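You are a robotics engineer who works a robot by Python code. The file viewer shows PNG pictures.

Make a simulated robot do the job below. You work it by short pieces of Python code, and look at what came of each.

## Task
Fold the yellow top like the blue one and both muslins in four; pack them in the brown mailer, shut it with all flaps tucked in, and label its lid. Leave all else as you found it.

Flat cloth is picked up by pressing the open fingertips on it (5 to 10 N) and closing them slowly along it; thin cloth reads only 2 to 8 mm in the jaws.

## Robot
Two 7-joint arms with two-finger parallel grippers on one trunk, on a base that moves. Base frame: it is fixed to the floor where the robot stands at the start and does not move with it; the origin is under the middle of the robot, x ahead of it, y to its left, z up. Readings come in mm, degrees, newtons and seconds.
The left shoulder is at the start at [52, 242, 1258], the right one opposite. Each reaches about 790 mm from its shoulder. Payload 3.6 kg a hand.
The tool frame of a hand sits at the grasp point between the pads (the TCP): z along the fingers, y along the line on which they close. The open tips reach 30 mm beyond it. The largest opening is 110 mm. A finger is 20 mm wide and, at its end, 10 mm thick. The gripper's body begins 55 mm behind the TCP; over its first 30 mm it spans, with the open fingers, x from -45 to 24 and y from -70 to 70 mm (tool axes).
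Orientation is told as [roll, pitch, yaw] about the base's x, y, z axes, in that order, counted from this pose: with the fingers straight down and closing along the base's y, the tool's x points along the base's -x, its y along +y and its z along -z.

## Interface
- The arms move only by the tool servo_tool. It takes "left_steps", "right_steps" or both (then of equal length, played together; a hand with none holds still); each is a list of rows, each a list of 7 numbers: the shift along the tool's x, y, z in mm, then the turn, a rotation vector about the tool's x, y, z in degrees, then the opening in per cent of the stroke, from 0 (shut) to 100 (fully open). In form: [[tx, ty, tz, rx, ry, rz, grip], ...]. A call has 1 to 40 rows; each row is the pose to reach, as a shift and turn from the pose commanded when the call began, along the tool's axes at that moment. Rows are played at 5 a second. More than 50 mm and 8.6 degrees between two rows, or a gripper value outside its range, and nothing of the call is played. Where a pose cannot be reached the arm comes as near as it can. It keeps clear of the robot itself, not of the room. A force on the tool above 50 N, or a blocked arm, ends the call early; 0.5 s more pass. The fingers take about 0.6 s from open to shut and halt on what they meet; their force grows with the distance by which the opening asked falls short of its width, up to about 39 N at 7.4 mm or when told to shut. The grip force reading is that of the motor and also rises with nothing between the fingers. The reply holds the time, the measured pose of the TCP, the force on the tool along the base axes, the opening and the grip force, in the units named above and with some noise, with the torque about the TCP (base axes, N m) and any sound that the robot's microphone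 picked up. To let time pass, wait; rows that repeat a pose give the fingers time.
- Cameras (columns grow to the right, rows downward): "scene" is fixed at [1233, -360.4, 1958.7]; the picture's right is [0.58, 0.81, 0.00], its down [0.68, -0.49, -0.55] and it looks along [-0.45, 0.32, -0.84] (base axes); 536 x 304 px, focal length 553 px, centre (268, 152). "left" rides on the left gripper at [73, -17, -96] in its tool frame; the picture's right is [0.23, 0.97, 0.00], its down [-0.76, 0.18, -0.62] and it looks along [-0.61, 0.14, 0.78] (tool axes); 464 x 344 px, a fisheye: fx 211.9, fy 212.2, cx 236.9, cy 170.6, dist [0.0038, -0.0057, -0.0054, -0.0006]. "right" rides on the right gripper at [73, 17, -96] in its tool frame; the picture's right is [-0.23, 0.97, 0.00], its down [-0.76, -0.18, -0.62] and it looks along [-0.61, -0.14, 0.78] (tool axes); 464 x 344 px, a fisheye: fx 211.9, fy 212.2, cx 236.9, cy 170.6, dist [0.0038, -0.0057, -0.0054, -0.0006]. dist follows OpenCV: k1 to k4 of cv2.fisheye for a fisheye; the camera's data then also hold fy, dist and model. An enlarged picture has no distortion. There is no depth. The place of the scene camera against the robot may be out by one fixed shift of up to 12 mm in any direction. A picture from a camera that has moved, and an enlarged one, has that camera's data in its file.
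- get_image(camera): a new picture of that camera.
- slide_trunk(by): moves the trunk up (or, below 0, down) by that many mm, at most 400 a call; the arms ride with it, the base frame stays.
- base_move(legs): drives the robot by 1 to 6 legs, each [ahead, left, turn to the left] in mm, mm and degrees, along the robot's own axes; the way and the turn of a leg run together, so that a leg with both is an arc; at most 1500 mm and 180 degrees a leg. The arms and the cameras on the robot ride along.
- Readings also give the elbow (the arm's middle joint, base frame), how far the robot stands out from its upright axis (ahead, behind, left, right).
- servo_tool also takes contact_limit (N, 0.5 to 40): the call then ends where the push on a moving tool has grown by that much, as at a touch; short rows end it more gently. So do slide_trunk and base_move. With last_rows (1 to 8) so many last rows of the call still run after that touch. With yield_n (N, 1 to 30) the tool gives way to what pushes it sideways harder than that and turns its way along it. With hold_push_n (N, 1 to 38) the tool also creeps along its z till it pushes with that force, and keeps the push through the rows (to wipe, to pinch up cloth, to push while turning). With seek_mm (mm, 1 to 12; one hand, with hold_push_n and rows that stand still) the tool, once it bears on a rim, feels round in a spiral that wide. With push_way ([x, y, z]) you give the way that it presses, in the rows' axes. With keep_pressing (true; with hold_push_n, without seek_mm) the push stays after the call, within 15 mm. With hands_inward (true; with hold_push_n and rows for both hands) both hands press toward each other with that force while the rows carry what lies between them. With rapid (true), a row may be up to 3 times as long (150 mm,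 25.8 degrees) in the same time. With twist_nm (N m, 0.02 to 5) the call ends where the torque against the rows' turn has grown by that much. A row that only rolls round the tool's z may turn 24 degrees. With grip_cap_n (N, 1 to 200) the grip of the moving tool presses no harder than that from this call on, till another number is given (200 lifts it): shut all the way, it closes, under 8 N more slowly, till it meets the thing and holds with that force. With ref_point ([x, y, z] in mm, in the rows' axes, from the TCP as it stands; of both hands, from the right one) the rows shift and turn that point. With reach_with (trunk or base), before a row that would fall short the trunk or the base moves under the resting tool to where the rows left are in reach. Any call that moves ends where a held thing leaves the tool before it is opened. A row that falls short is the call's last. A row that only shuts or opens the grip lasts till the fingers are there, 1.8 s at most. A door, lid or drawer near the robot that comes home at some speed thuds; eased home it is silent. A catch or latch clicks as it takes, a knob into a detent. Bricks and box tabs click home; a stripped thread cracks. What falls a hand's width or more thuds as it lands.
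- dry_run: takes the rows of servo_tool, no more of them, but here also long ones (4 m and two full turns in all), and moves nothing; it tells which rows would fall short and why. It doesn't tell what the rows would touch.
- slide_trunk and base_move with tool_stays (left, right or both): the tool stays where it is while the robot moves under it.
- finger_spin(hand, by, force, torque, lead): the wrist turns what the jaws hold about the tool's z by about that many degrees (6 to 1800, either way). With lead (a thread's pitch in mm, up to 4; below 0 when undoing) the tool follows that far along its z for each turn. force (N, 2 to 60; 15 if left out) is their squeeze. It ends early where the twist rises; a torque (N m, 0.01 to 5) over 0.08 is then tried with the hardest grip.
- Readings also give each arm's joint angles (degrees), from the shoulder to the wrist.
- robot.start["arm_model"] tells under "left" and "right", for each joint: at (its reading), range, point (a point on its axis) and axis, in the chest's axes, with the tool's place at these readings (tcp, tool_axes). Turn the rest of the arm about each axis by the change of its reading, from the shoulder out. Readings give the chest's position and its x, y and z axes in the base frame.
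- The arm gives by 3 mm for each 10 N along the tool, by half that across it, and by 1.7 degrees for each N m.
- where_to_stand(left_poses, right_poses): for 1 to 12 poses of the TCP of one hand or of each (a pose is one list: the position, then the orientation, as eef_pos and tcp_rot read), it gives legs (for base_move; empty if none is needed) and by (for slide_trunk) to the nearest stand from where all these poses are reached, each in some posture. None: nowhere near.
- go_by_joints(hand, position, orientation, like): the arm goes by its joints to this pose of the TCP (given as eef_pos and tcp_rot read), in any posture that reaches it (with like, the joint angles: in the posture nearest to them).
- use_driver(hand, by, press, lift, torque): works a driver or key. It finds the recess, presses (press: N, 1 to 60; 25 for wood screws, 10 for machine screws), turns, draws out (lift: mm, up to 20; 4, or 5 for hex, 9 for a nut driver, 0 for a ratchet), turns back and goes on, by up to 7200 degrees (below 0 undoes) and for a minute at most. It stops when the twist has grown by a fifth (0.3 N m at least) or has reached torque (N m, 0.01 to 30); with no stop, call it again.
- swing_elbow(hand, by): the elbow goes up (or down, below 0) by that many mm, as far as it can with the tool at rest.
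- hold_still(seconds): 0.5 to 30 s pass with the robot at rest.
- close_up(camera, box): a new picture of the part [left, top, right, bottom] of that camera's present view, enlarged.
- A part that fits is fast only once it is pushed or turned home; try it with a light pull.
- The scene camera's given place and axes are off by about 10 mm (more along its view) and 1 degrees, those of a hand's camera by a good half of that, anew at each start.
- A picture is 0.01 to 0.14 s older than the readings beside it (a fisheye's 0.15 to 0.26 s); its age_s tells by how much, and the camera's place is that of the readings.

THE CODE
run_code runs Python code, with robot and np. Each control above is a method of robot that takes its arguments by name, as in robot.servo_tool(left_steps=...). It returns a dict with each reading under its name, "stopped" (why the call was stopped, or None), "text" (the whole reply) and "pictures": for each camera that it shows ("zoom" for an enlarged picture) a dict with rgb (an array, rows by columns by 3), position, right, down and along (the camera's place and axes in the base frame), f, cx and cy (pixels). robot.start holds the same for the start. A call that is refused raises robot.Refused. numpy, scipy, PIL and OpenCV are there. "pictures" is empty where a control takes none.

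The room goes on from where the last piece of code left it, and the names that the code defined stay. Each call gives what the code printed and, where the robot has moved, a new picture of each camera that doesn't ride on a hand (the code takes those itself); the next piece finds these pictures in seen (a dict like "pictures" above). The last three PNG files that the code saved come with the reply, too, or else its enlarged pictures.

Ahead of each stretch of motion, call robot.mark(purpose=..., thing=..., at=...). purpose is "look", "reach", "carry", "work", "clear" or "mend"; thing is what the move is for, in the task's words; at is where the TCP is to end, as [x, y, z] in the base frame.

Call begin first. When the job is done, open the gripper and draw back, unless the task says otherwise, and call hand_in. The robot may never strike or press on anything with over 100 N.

Request:
begin()

```text
The code runs in /workdir/runs/start0.
time: 0.0
left_eef_pos: [379.3, 149.2, 970.7]
left_tcp_rot: [-0.3, 0.6, -0.1]
left_force: [0.0, 0.0, 0.0]
left_moment: [0.0, 0.0, 0.0]
left_opening: 110.0
left_grip_force: 0.1
left_joint angles: [91.9, 39.9, -105.4, 119.2, -127.1, 90.5, -126.1]
left_elbow: [309.0, 420.3, 1236.0]
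right_eef_pos: [416.5, -124.0, 963.3]
right_tcp_rot: [0.2, -0.1, 0.4]
right_force: [0.0, 0.0, 0.0]
right_moment: [0.0, 0.0, 0.0]
right_opening: 110.0
right_grip_force: 0.0
right_joint angles: [96.6, 31.8, -111.5, 109.2, -119.7, 82.7, -125.9]
right_elbow: [331.9, -382.9, 1254.9]
trunk travel left (down, up): [-373.0, 390.0]
robot x, y, heading: [-1.1, -0.1, 0.0]
stands out: [480.0, 320.0, 490.0, 450.0]
chest position: [32.9, -0.0, 1259.8]
chest axes: [[0.9959, 0.0, -0.0903], [0.0, 1.0, 0.0], [0.0903, 0.0, 0.9959]]
at 0 s; pictures: scene
```

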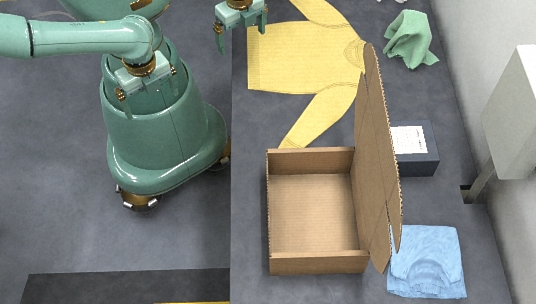

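```python
from PIL import Image
import cv2, json
print(robot.start.keys())
for k,v in robot.start.items():
    if k not in ('pictures','text'): print(k, v)
for cam in ['scene','left','right']:
    r=robot.get_image(camera=cam)
    p=r['pictures'][cam]
    print({k:v for k,v in p.items() if k!='rgb'})
    im=Image.fromarray(p['rgb']); im=im.resize((im.width*2,im.height*2),Image.LANCZOS); im.save(f'{cam}0.png')
    globals()[cam+'0']=p
```

```text
dict_keys(['stopped', 'text', 'time', 'left_eef_pos', 'left_tcp_rot', 'left_force', 'left_moment', 'left_opening', 'left_grip_force', 'left_joint angles', 'left_elbow', 'right_eef_pos', 'right_tcp_rot', 'right_force', 'right_moment', 'right_opening', 'right_grip_force', 'right_joint angles', 'right_elbow', 'trunk travel left (down, up)', 'robot x, y, heading', 'stands out', 'chest position', 'chest axes', 'pictures', 'arm_model'])
stopped None
time 0.0
left_eef_pos [379.3, 149.2, 970.7]
left_tcp_rot [-0.3, 0.6, -0.1]
left_force [0.0, 0.0, 0.0]
left_moment [0.0, 0.0, 0.0]
left_opening 110.0
left_grip_force 0.1
left_joint angles [91.9, 39.9, -105.4, 119.2, -127.1, 90.5, -126.1]
left_elbow [309.0, 420.3, 1236.0]
right_eef_pos [416.5, -124.0, 963.3]
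right_tcp_rot [0.2, -0.1, 0.4]
right_force [0.0, 0.0, 0.0]
right_moment [0.0, 0.0, 0.0]
right_opening 110.0
right_grip_force 0.0
right_joint angles [96.6, 31.8, -111.5, 109.2, -119.7, 82.7, -125.9]
right_elbow [331.9, -382.9, 1254.9]
trunk travel left (down, up) [-373.0, 390.0]
robot x, y, heading [-1.1, -0.1, 0.0]
stands out [480.0, 320.0, 490.0, 450.0]
chest position [32.9, -0.0, 1259.8]
chest axes [[0.9959, 0.0, -0.0903], [0.0, 1.0, 0.0], [0.0903, 0.0, 0.9959]]
arm_model {'left': {'at': [91.85, 39.92, -105.38, 119.19, -127.1, 90.49, -126.06], 'range': [[-66.0, 170.0], [-23.0, 147.0], [-147.0, 147.0], [2.0, 144.0], [-164.0, 164.0], [-164.0, 164.0], [-172.0, 172.0]], 'point': [[19.3, 173.7, 0.2], [19.3, 241.7, 0.2], [91.1, 301.7, 2.6], [276.8, 420.3, 0.9], [321.2, 337.8, -22.7], [355.2, 150.1, -67.0], [359.6, 149.8, -121.8]], 'axis': [[0.0, -1.0, 0.0], [-0.0328, 0.0, 0.9995], [-0.7665, -0.6417, -0.0252], [-0.1384, 0.2034, -0.9693], [-0.1737, 0.9585, 0.226], [0.6588, 0.5111, 0.552], [-0.0798, 0.0048, 0.9968]], 'slides': [False, False, False, False, False, False, False], 'tcp': [370.4, 149.2, -256.4], 'tool_axes': [[-0.9968, 0.0015, -0.0798], [0.0019, 1.0, -0.0047], [0.0798, -0.0048, -0.9968]]}, 'right': {'at': [96.64, 31.76, -111.52, 109.16, -119.68, 82.66, -125.88], 'range': [[-66.0, 170.0], [-23.0, 147.0], [-147.0, 147.0], [2.0, 144.0], [-164.0, 164.0], [-164.0, 164.0], [-172.0, 172.0]], 'point': [[19.3, -173.7, 0.2], [19.3, -241.7, 0.2], [98.4, -291.0, 9.5], [298.2, -382.9, 22.1], [347.1, -305.1, -7.9], [390.7, -124.9, -71.1], [395.8, -124.7, -125.9]], 'axis': [[0.0, -1.0, 0.0], [0.1162, 0.0, -0.9932], [0.8445, -0.5264, 0.0988], [0.0837, 0.3118, 0.9465], [0.2226, 0.92, -0.3227], [-0.6553, 0.5052, -0.5615], [0.0931, 0.0042, -0.9956]], 'slides': [False, False, False, False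, False, False, False], 'tcp': [408.4, -124.1, -260.3], 'tool_axes': [[-0.9956, -0.0063, -0.0932], [-0.0066, 1.0, 0.0036], [0.0931, 0.0042, -0.9956]]}}
{'position': array([1233. , -360.4, 1958.7]), 'right': array([0.5801, 0.8146, 0.    ]), 'down': array([ 0.6811, -0.4851, -0.5484]), 'along': array([-0.4467,  0.3181, -0.8362]), 'f': 553.1, 'cx': 268.0, 'cy': 152.0, 'age_s': 0.036}
{'position': array([ 307.2,  132.1, 1066.9]), 'right': array([-0.2259,  0.9742, -0.0031]), 'down': array([0.7684, 0.1801, 0.6142]), 'along': array([ 0.5989,  0.1364, -0.7892]), 'f': 211.9, 'cx': 236.9, 'cy': 170.6, 'fy': 212.2, 'dist': array([ 0.0038, -0.0057, -0.0054, -0.0006]), 'model': 'fisheye', 'age_s': 0.185}
{'position': array([ 343.1, -107.6, 1058.7]), 'right': array([0.221 , 0.9753, 0.0041]), 'down': array([ 0.761 , -0.175 ,  0.6247]), 'along': array([ 0.6099, -0.1349, -0.7809]), 'f': 211.9, 'cx': 236.9, 'cy': 170.6, 'fy': 212.2, 'dist': array([ 0.0038, -0.0057, -0.0054, -0.0006]), 'model': 'fisheye', 'age_s': 0.236}
at 0 s; pictures: scene0.png, left0.png, right0.png
```

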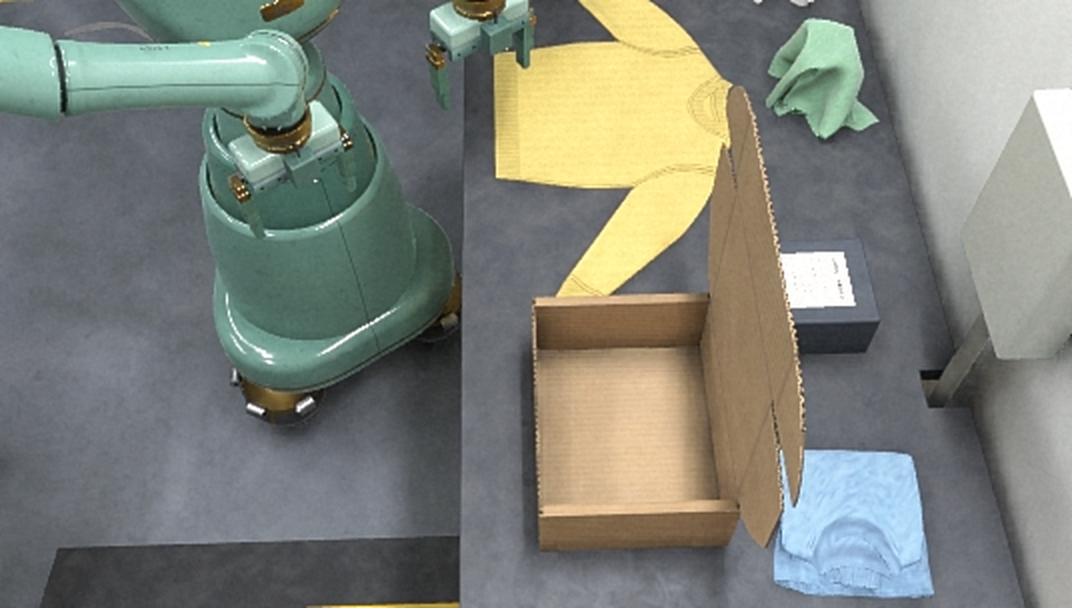

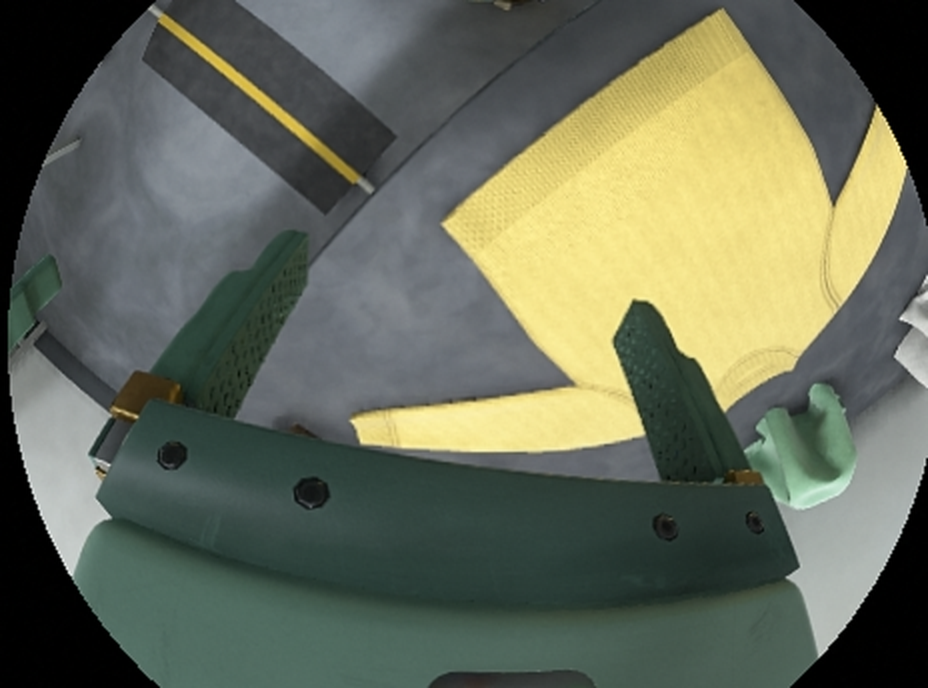

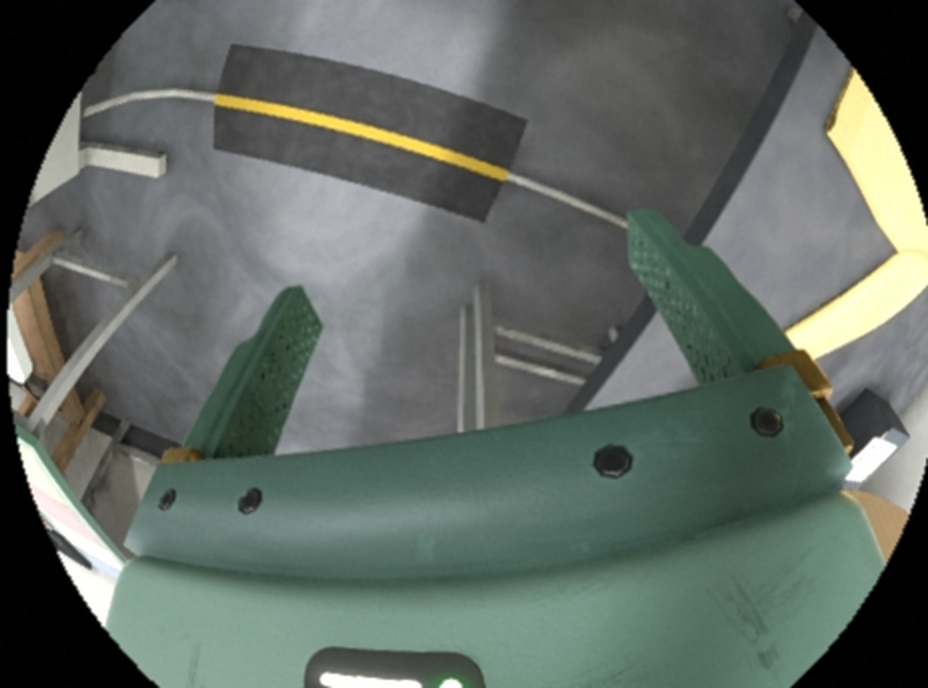

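```python
def zoom(cam,box,name):
    r=robot.close_up(camera=cam,box=box)
    p=r['pictures']['zoom']
    Image.fromarray(p['rgb']).save(name+'.png')
    return p
z1=zoom('scene',[230,0,450,160],'z1')
z2=zoom('scene',[250,110,480,304],'z2')
z3=zoom('scene',[370,215,480,304],'z3')
print({k:(v if k!='rgb' else v.shape) for k,v in z1.items()})
```

```text
{'position': array([1233. , -360.4, 1958.7]), 'right': array([0.5801, 0.8146, 0.    ]), 'down': array([ 0.6811, -0.4851, -0.5484]), 'along': array([-0.4467,  0.3181, -0.8362]), 'f': 1050.9, 'cx': 131.2, 'cy': 288.8, 'age_s': 0.036, 'rgb': (304, 536, 3)}
at 0 s; pictures: z1.png, z2.png, z3.png
```

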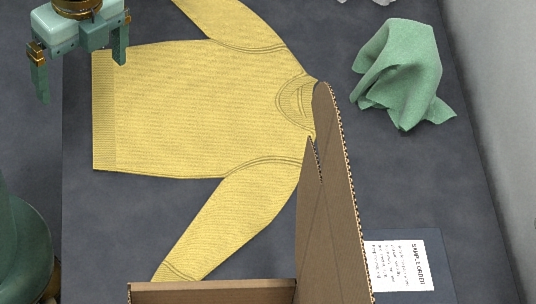

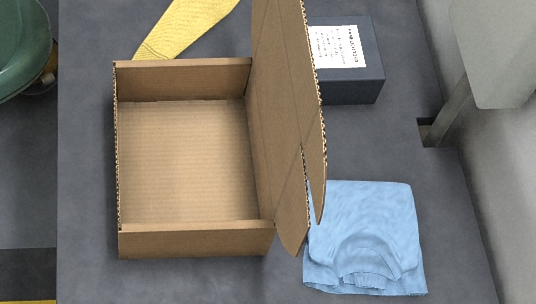

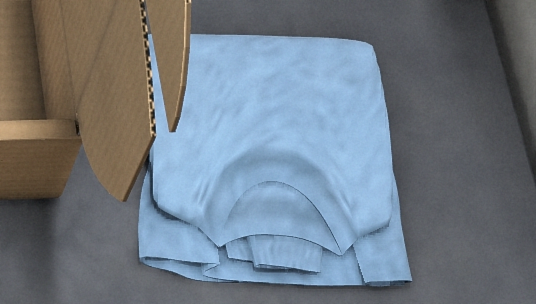

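```python
from scipy.spatial.transform import Rotation as Rot
def ray(p,u,v):
    if p.get('model')=='fisheye':
        K=np.array([[p['f'],0,p['cx']],[0,p['fy'],p['cy']],[0,0,1]])
        x=(u-p['cx'])/p['f']; y=(v-p['cy'])/p['fy']; td=np.hypot(x,y); th=td; k=p['dist']
        for _ in range(10):
            th=td/(1+k[0]*th**2+k[1]*th**4+k[2]*th**6+k[3]*th**8)
        s=np.sin(th)/max(td,1e-9); d=np.array([x*s,y*s,np.cos(th)])
    else:
        d=np.array([(u-p['cx'])/p['f'],(v-p['cy'])/p['f'],1.])
    w=d[0]*np.array(p['right'])+d[1]*np.array(p['down'])+d[2]*np.array(p['along'])
    return w/np.linalg.norm(w)
def onz(p,u,v,z):
    d=ray(p,u,v); o=np.array(p['position']); return o+d*(z-o[2])/d[2]
def proj(p,P):
    P=np.asarray(P,float); q=P-np.array(p['position'])
    x=q@np.array(p['right']); y=q@np.array(p['down']); z=q@np.array(p['along'])
    if p.get('model')=='fisheye':
        r=np.hypot(x,y); th=np.arctan2(r,z); k=p['dist']
        td=th*(1+k[0]*th**2+k[1]*th**4+k[2]*th**6+k[3]*th**8)
        s=td/np.maximum(r,1e-9)
        return np.stack([p['cx']+p['f']*x*s,p['cy']+p['fy']*y*s],-1)
    return np.stack([p['cx']+p['f']*x/z,p['cy']+p['f']*y/z],-1)
def tri(obs):
    A=np.zeros((3,3));b=np.zeros(3)
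    for p,u,v in obs:
        d=ray(p,u,v);M=np.eye(3)-np.outer(d,d);A+=M;b+=M@np.array(p['position'])
    X=np.linalg.solve(A,b)
    res=[np.linalg.norm(np.cross(X-np.array(p['position']),ray(p,u,v))) for p,u,v in obs]
    return X.round(1),np.round(res,1)
print(tri([(z1,93,170),(left0,443/2,221/2)]))
print(tri([(z1,92,50),(left0,723/2,9/2)]))
print(tri([(z1,224,177),(left0,577/2,386/2)]))
print(tri([(z1,213,39),(left0,834/2,205/2)]))
print(tri([(z1,93,170),(left0,443/2,221/2),(right0,827/2,128/2)]))
```

```text
(array([417.7, 143.3, 803.2]), array([8.9, 8.9]))
(array([208.8, 287. , 786.4]), array([7.2, 7.2]))
(array([539.5, 287.1, 802.2]), array([8., 8.]))
(array([299.2, 461.8, 784.5]), array([3.9, 3.9]))
(array([412.9, 144.9, 801.9]), array([9.8, 9.9, 7.4]))
at 0 s; pictures: none, as the robot has not moved
```

```python
ZT=790
a=onz(scene0,232.0,50,ZT); b=onz(scene0,230.3,300,ZT)
print(a,b,np.degrees(np.arctan2(*(a-b)[[1,0]])))
a=onz(left0,310/2,258/2,ZT); b=onz(left0,590/2,3/2,ZT)
print(a,b,np.degrees(np.arctan2(*(b-a)[[1,0]])))
TH=np.radians(54.5)
def setframe(th):
    global TH,RT
    TH=th; RT=Rot.from_euler('z',TH).as_matrix()
setframe(TH)
def T2B(P): return np.asarray(P,float)@RT.T
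def B2T(P): return np.asarray(P,float)@RT
def topdown(p,z,X=(200,1100),Y=(-1000,700),s=0.7,name=None,grid=100):
    # picture: up = +X(table), left=+Y
    xs=np.arange(X[1],X[0],-1/s); ys=np.arange(Y[1],Y[0],-1/s)
    YY,XX=np.meshgrid(ys,xs)
    P=T2B(np.stack([XX,YY,np.full_like(XX,z)],-1))
    uv=proj(p,P).astype(np.float32)
    im=cv2.remap(p['rgb'],uv[...,0],uv[...,1],cv2.INTER_CUBIC)
    im=np.ascontiguousarray(im)
    if grid:
        ov=im.copy()
        for x in range(int(np.ceil(X[0]/grid))*grid,int(X[1]),grid):
            r=int(round((X[1]-x)*s)); cv2.line(ov,(0,r),(im.shape[1],r),(255,0,0),1)
        for y in range(int(np.ceil(Y[0]/grid))*grid,int(Y[1]),grid):
            c=int(round((Y[1]-y)*s)); cv2.line(ov,(c,0),(c,im.shape[0]),(255,0,0),1)
        im=cv2.addWeighted(ov,0.35,im,0.65,0)
        for x in range(int(np.ceil(X[0]/grid))*grid,int(X[1]),grid):
            r=int(round((X[1]-x)*s)); cv2.putText(im,str(x),(2,r-2),0,0.38,(255,255,0),1)
        for y in range(int(np.ceil(Y[0]/grid))*grid,int(Y[1]),grid):
            c=int(round((Y[1]-y)*s)); cv2.putText(im,str(y),(c+2,12),0,0.38,(0,255,255),1)
    if name: Image.fromarray(im).save(name+'.png')
    return im
topdown(scene0,ZT,name='td_s');topdown(left0,ZT,name='td_l',Y=(-800,900));topdown(right0,ZT,name='td_r',Y=(-1300,400))
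print(B2T(robot.start['left_eef_pos']),B2T(robot.start['right_eef_pos']),B2T(scene0['position']))
```

```text
[263.04720948 203.29047883 790.        ] [ 871.56187867 -202.5372383   790.        ] 146.30007293524835
[467.74263762  40.52222991 790.        ] [249.27253569 189.91087975 790.        ] 145.63589502770367
[ 341.72666644 -222.15313512  970.7       ] [ 140.91245678 -411.0862799   963.3       ] [  422.59951158 -1213.08977937  1958.7       ]
at 0 s; pictures: td_s.png, td_l.png, td_r.png
```

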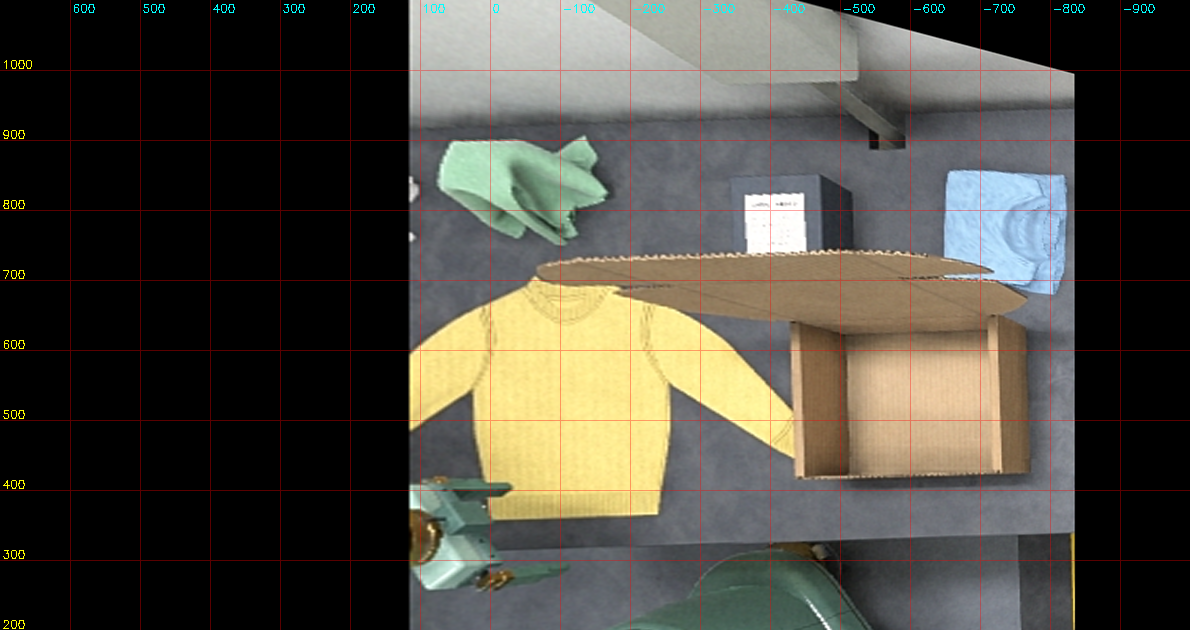

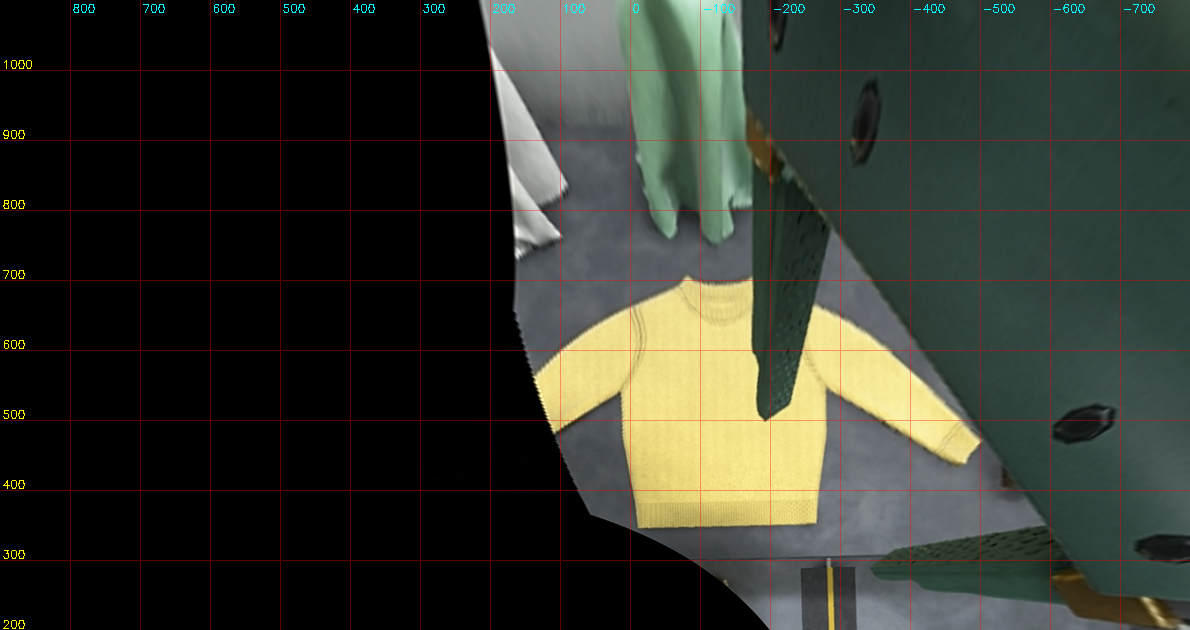

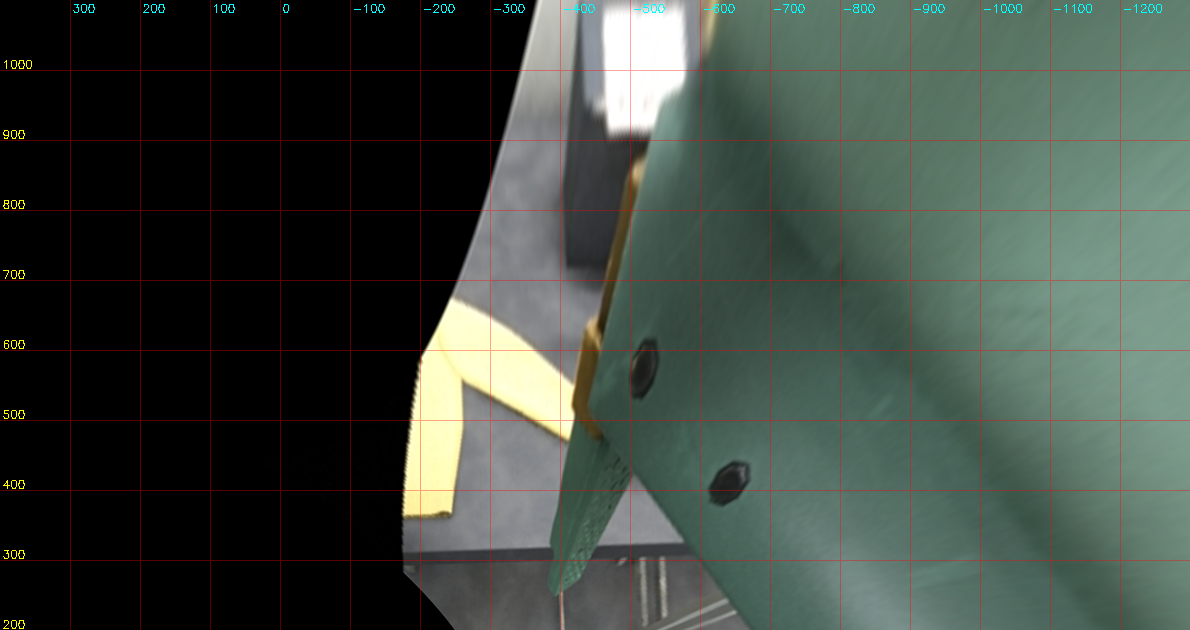

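```python
def zoomup(cam,box,name,k=2):
    p=zoom(cam,box,name)
    im=Image.fromarray(p['rgb']); im.resize((im.width*k,im.height*k),Image.LANCZOS).save(name+'.png'); return p
z4=zoomup('scene',[383,250,472,302],'z4')
z5=zoomup('scene',[300,20,390,100],'z5')
z6=zoomup('scene',[370,110,450,180],'z6')
```

```text
at 0 s; pictures: z4.png, z5.png, z6.png
```

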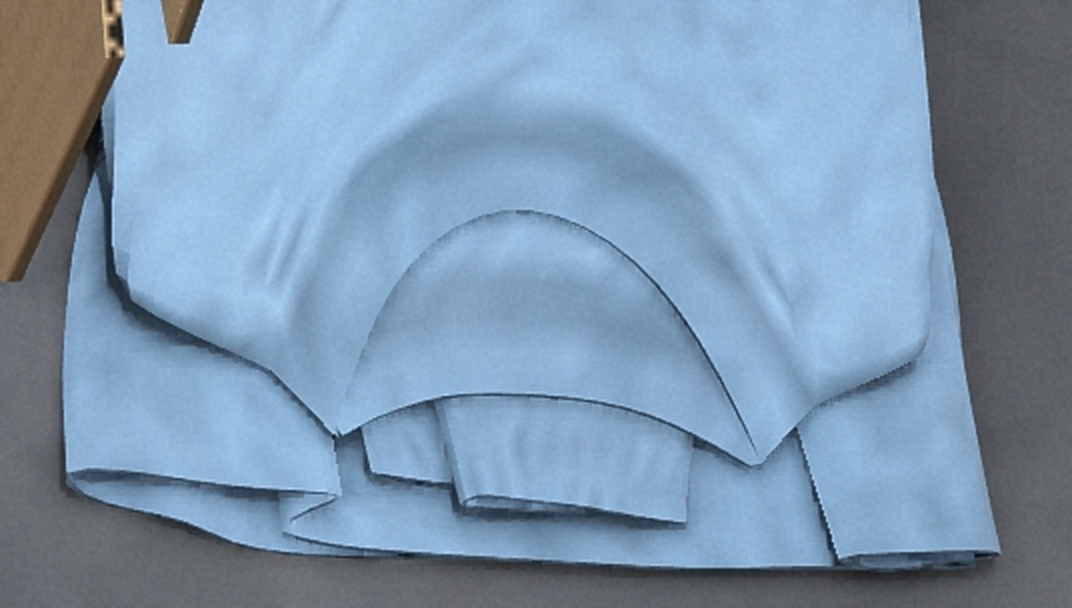

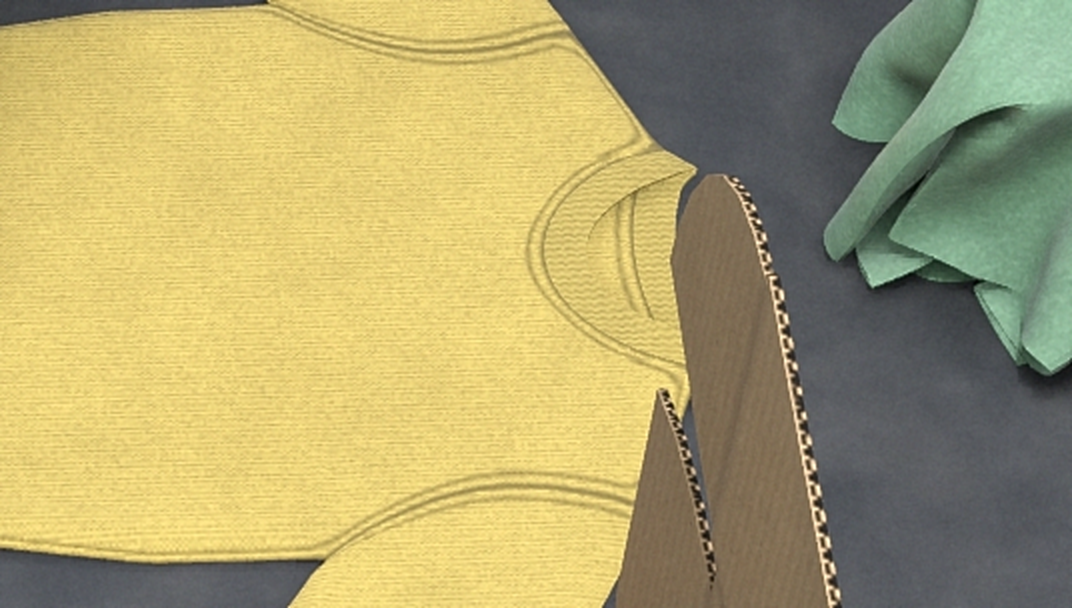

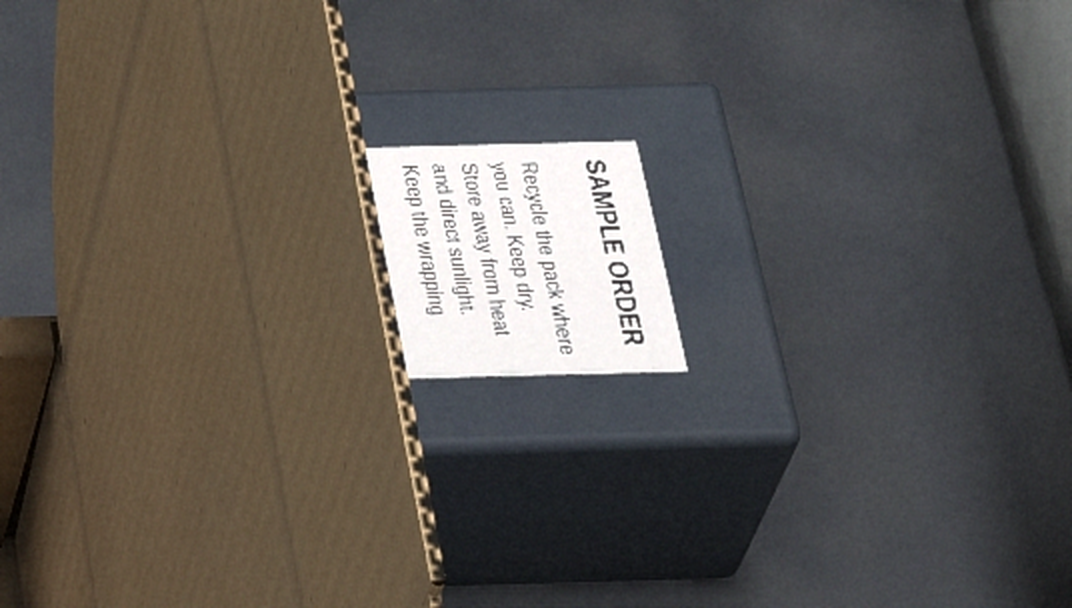

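```python
setframe(np.radians(56))
topdown(scene0,0,X=(-900,1200),Y=(-1800,800),s=0.4,name='td_s',grid=200);topdown(left0,0,X=(-900,1200),Y=(-1800,800),s=0.4,name='td_l',grid=200);topdown(right0,0,X=(-900,1200),Y=(-1800,800),s=0.4,name='td_r',grid=200)
```

```text
at 0 s; pictures: td_s.png, td_l.png, td_r.png
```

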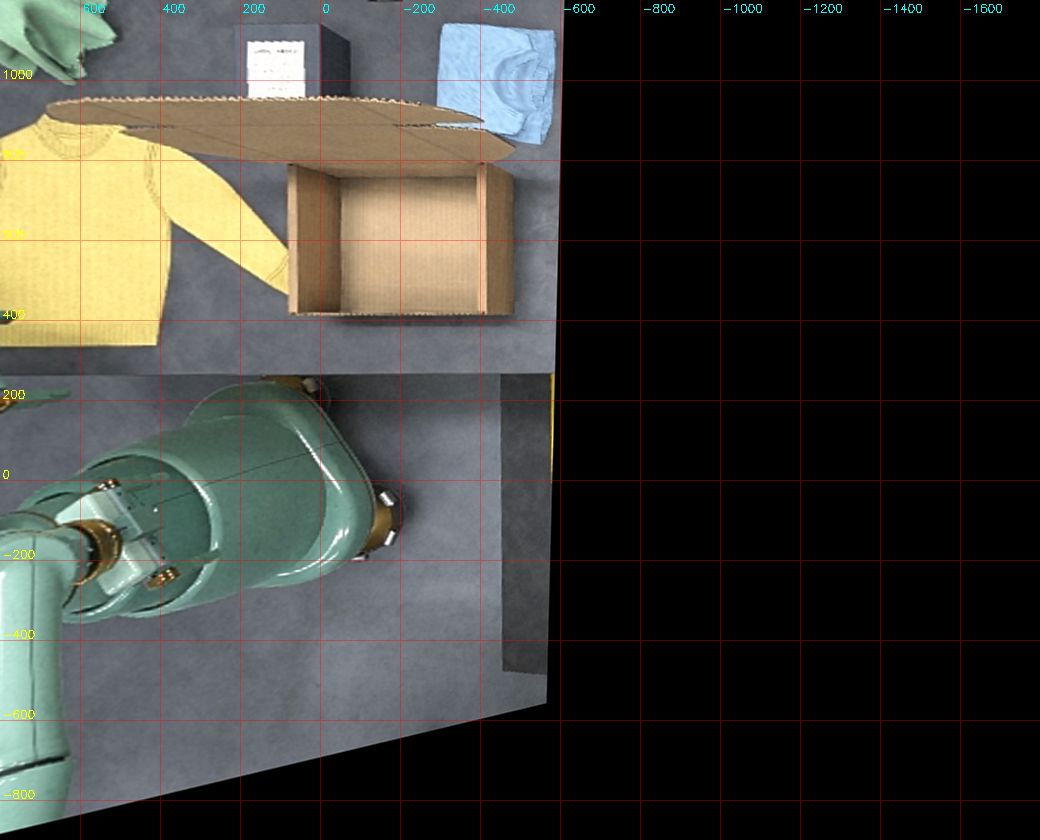

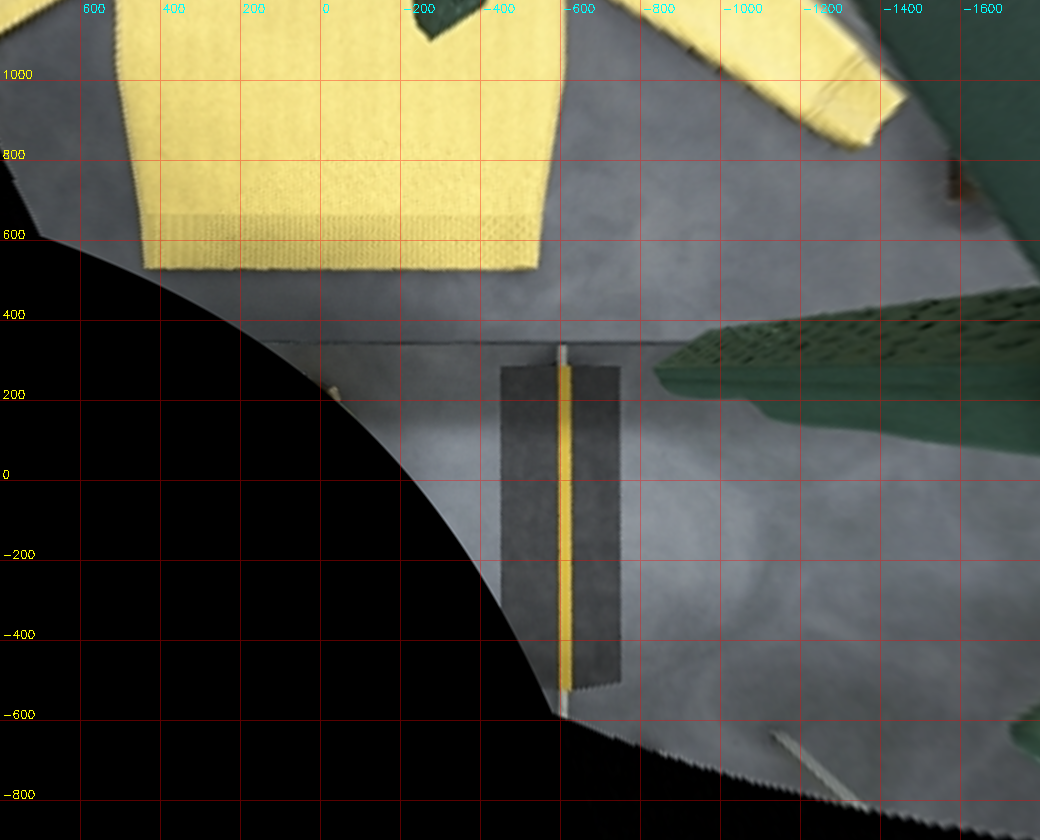

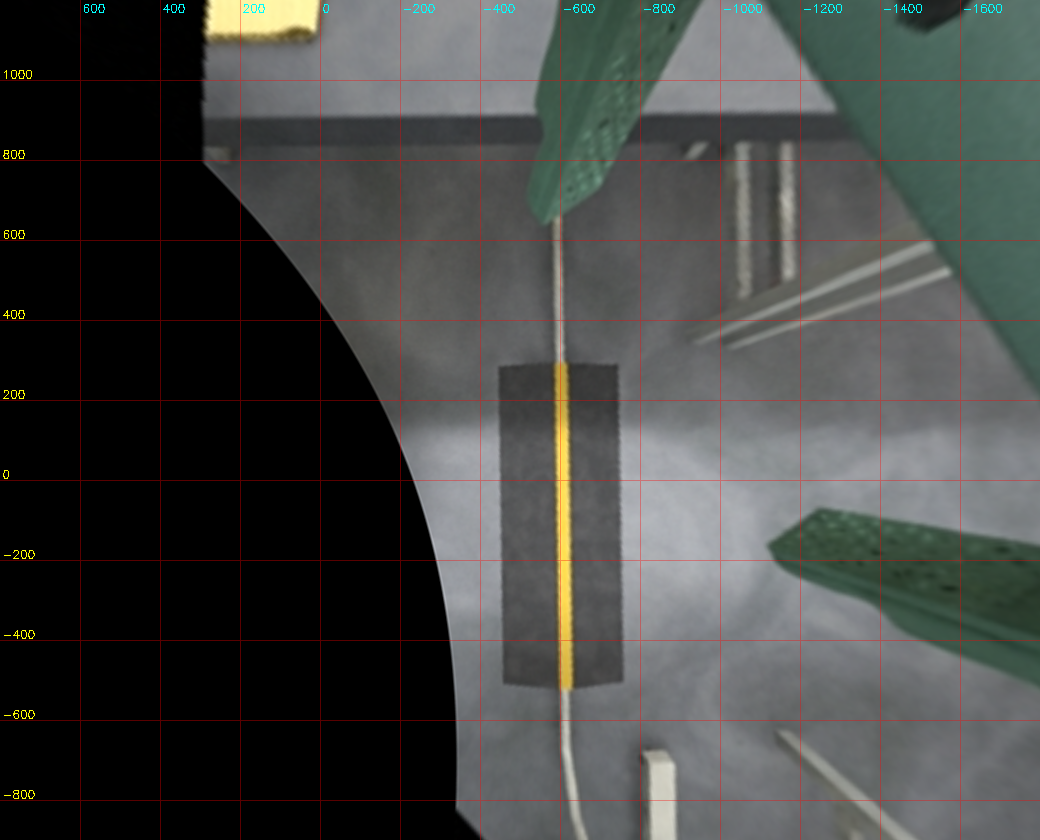

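```python
R0=np.diag([-1.,1.,-1.])
S={}
def upd(r):
    for k,v in r.items():
        if k not in('pictures','text'): S[k]=v
    return r
upd(robot.start)
def rotB(rpy): return Rot.from_euler('xyz',rpy,degrees=True).as_matrix()@R0
def pose(h):
    "measured pose in table frame"
    return B2T(S[h+'_eef_pos']), RT.T@rotB(S[h+'_tcp_rot'])
def rpyT(R): return Rot.from_matrix(R@R0).as_euler('xyz',degrees=True)
def show():
    for h in('left','right'):
        p,R=pose(h); print(h,p.round(1),rpyT(R).round(1),'F',B2T(S[h+'_force']).round(1),'open',S[h+'_opening'],'gf',S[h+'_grip_force'])
    b=S['robot x, y, heading']; print('base',B2T([b[0],b[1],0])[:2].round(0),round(b[2]-np.degrees(TH),1),'chest',B2T(S['chest position']).round(0),'stop',S.get('stopped'),'t',S['time'])
def leg_to(X,Y,hd=0):
    b=S['robot x, y, heading']; h0=np.radians(b[2]); tgt=T2B([X,Y,0])[:2]
    d=tgt-np.array(b[:2]); c,s=np.cos(h0),np.sin(h0); d=np.array([c*d[0]+s*d[1],-s*d[0]+c*d[1]])
    a=TH+np.radians(hd)-h0
    if abs(a)>1e-3:
        V=np.array([[np.sin(a),-(1-np.cos(a))],[1-np.cos(a),np.sin(a)]])/a; d=np.linalg.solve(V,d)
    return [float(d[0]),float(d[1]),float(np.degrees(a))]
def mark(purpose,thing,atT): robot.mark(purpose=purpose,thing=thing,at=[float(x) for x in T2B(atT)])
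PICS={}
def pic(cam,name=None,k=2,flip=True):
    r=upd(robot.get_image(camera=cam)); p=r['pictures'][cam]
    if name:
        PICS[name]=p
        im=Image.fromarray(p['rgb']); im=im.resize((im.width*k,im.height*k),Image.LANCZOS); im.save(name+'.png')
    return p
leg=leg_to(10,-110); print(leg)
mark('reach','yellow top',[390,40,970])
r=upd(robot.base_move(legs=[leg])); print(r['text']); show()
l1=pic('left','l1'); r1=pic('right','r1')
```

```text
[64.00697951220438, -96.65932685145167, 56.0]
time: 2.8
left_eef_pos: [190.2, 343.9, 970.3]
left_tcp_rot: [-0.3, 0.7, 55.2]
left_force: [0.3, -0.1, -0.4]
left_moment: [0.02, 0.04, 0.0]
left_opening: 110.0
left_grip_force: 0.1
left_joint angles: [91.8, 40.0, -105.4, 119.2, -127.1, 90.5, -126.1]
left_elbow: [-73.0, 440.1, 1236.0]
right_eef_pos: [436.3, 219.3, 962.8]
right_tcp_rot: [0.2, -0.1, 55.7]
right_force: [0.7, -0.2, 0.9]
right_moment: [0.04, 0.09, 0.0]
right_opening: 110.0
right_grip_force: 0.0
right_joint angles: [96.6, 31.7, -111.5, 109.1, -119.6, 82.7, -125.9]
right_elbow: [601.0, 2.1, 1254.9]
trunk travel left (down, up): [-373.0, 390.0]
robot x, y, heading: [99.6, -51.1, 55.1]
stands out: [480.0, 310.0, 490.0, 450.0]
chest position: [116.1, -25.8, 1260.1]
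chest axes: [[0.5666, 0.819, -0.0907], [-0.8224, 0.5689, -0.0002], [0.0514, 0.0747, 0.9959]]
left [391.5  34.6 970.3] [-0.3  0.7 -0.8] F [ 0.1 -0.3 -0.4] open 110.0 gf 0.1
right [ 425.8 -239.1  962.8] [ 0.2 -0.1 -0.3] F [ 0.2 -0.7  0.9] open 110.0 gf 0.0
base [  13. -111.] -0.9 chest [  44. -111. 1260.] stop None t 2.8
at 3 s; pictures: scene, l1.png, r1.png
```

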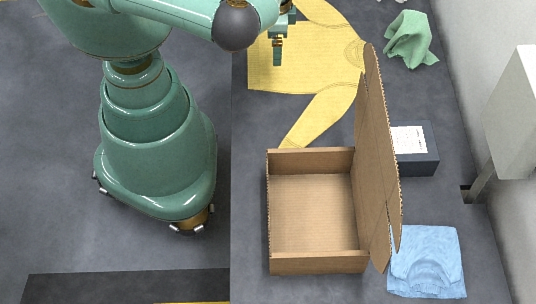

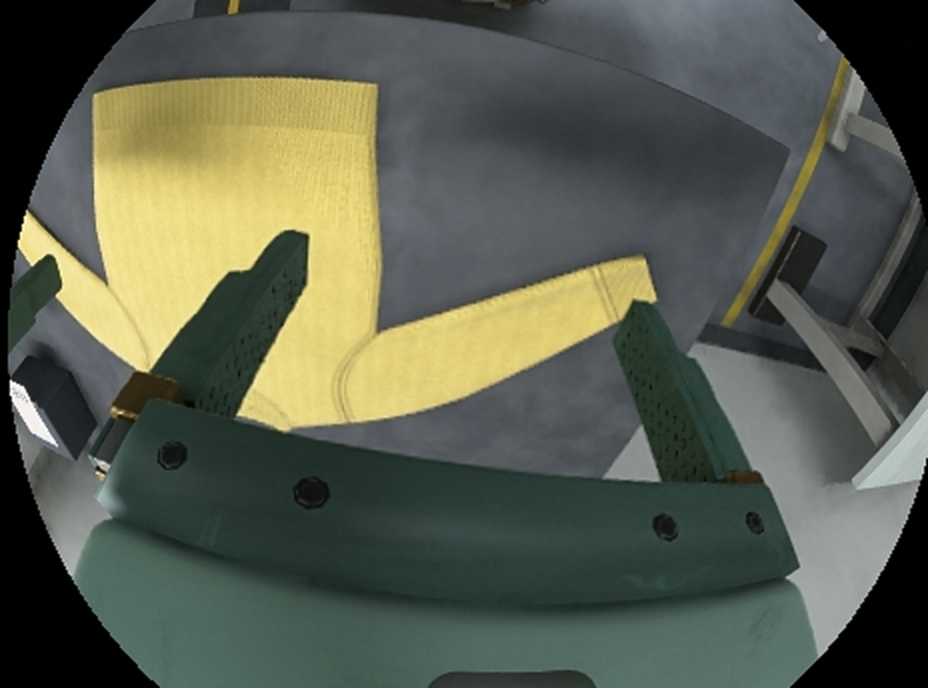

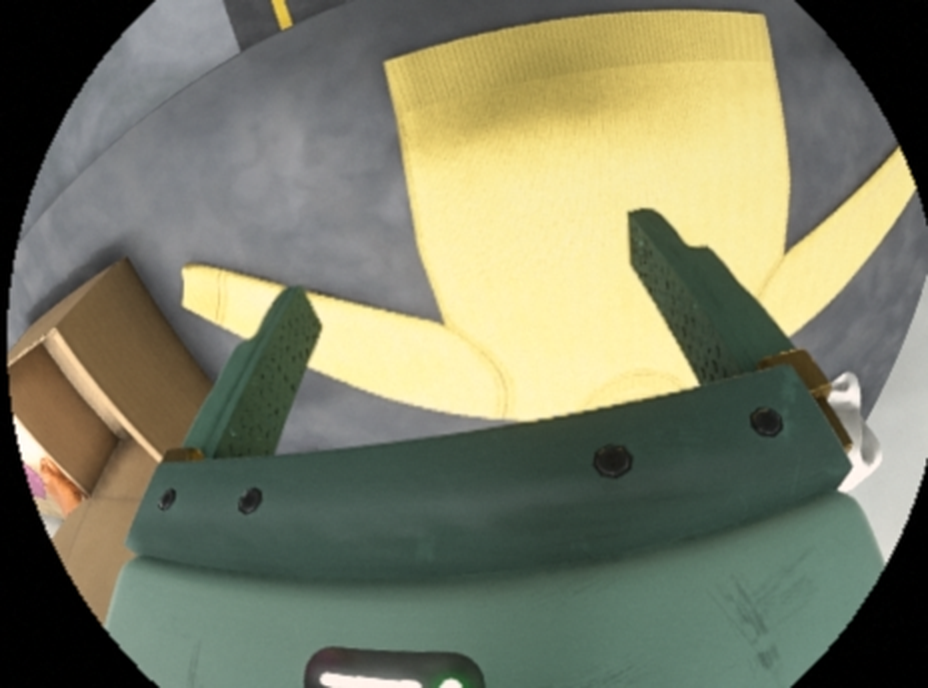

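```python
def triT(obs):
    X,res=tri(obs); return B2T(X).round(1),res
print('hemR',triT([(l1,94/2,95/2),(r1,385/2,62/2),(left0,443/2,221/2)]))
print('hemL',triT([(l1,377/2,84/2),(r1,765/2,14/2),(left0,723/2,9/2)]))
print('hemR',triT([(l1,94/2,95/2),(r1,385/2,62/2)]))
print('hemL',triT([(l1,377/2,84/2),(r1,765/2,14/2)]))
print('pitL',triT([(l1,378/2,334/2),(r1,784/2,258/2),(left0,834/2,205/2)]))
print('pitR',triT([(l1,107/2,285/2),(r1,445/2,324/2),(left0,577/2,386/2)]))
topdown(l1,790,X=(250,1000),Y=(-800,600),s=0.8,name='td_l');topdown(r1,790,X=(250,1000),Y=(-800,600),s=0.8,name='td_r');
```

```text
hemR (array([ 343.9, -267.3,  811. ]), array([2.5, 1.4, 3. ]))
hemL (array([340.4, -34.1, 813.9]), array([1.7, 3.1, 1.4]))
hemR (array([ 344.9, -268.4,  811.5]), array([1.3, 1.3]))
hemL (array([339.7, -34. , 812.9]), array([2.4, 2.4]))
pitL (array([520.6, -12.4, 812.3]), array([0.4, 0.2, 0.2]))
pitR (array([ 522.6, -284.3,  811.6]), array([0.5, 1.9, 1.4]))
at 3 s; pictures: td_l.png, td_r.png
```

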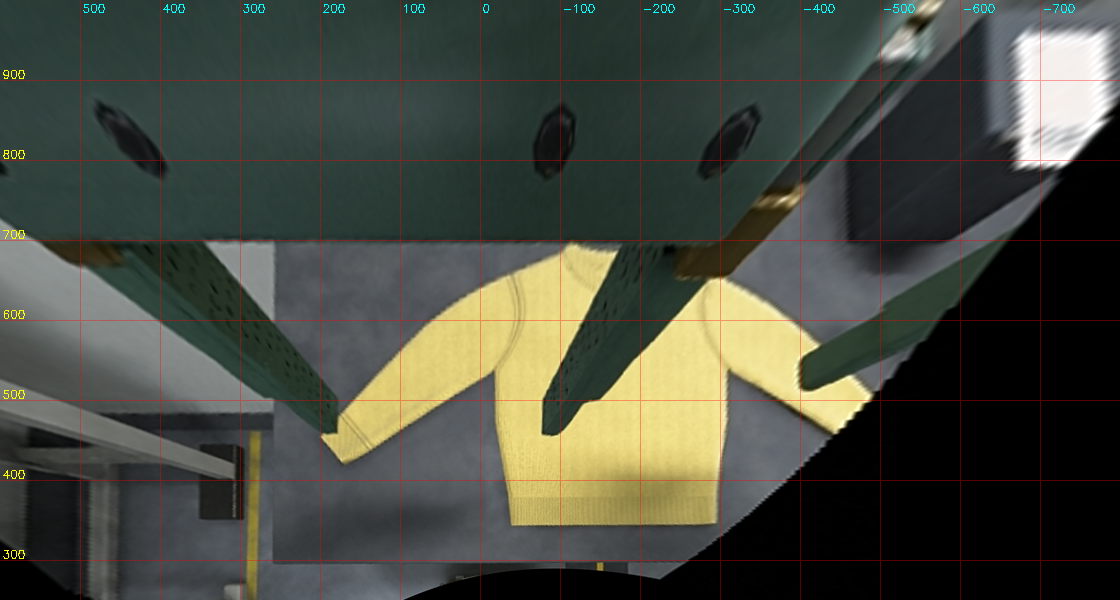

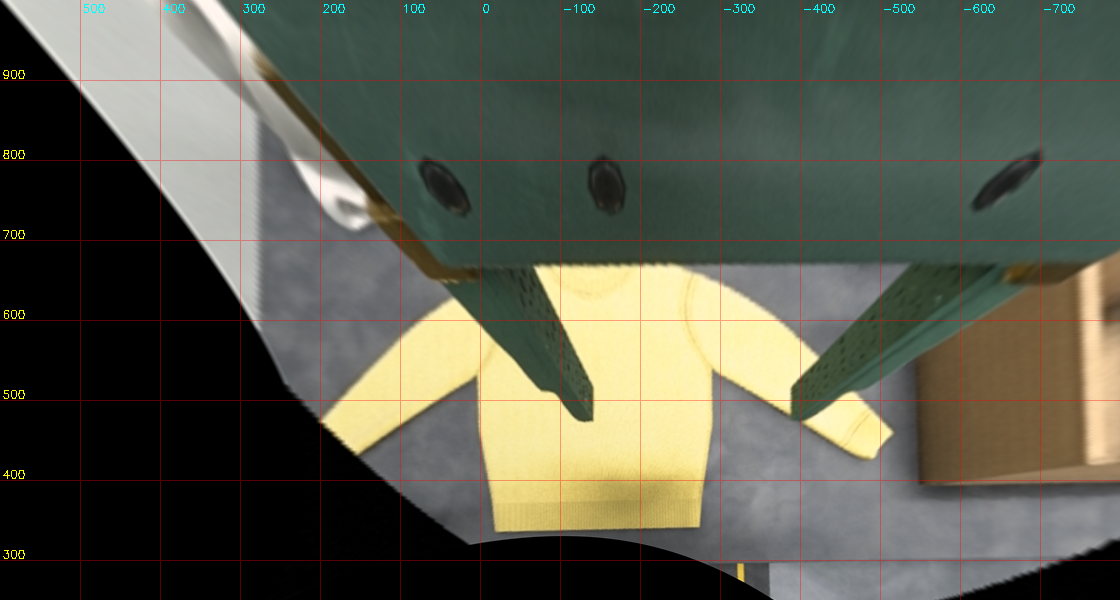

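```python
ZT=810
topdown(l1,812,X=(250,750),Y=(-600,300),s=1.2,name='td_l',grid=50);topdown(r1,812,X=(250,750),Y=(-600,300),s=1.2,name='td_r',grid=50);
topdown(scene0,812,X=(250,950),Y=(-900,150),s=1.1,name='td_s',grid=50);
```

```text
at 3 s; pictures: td_l.png, td_r.png, td_s.png
```

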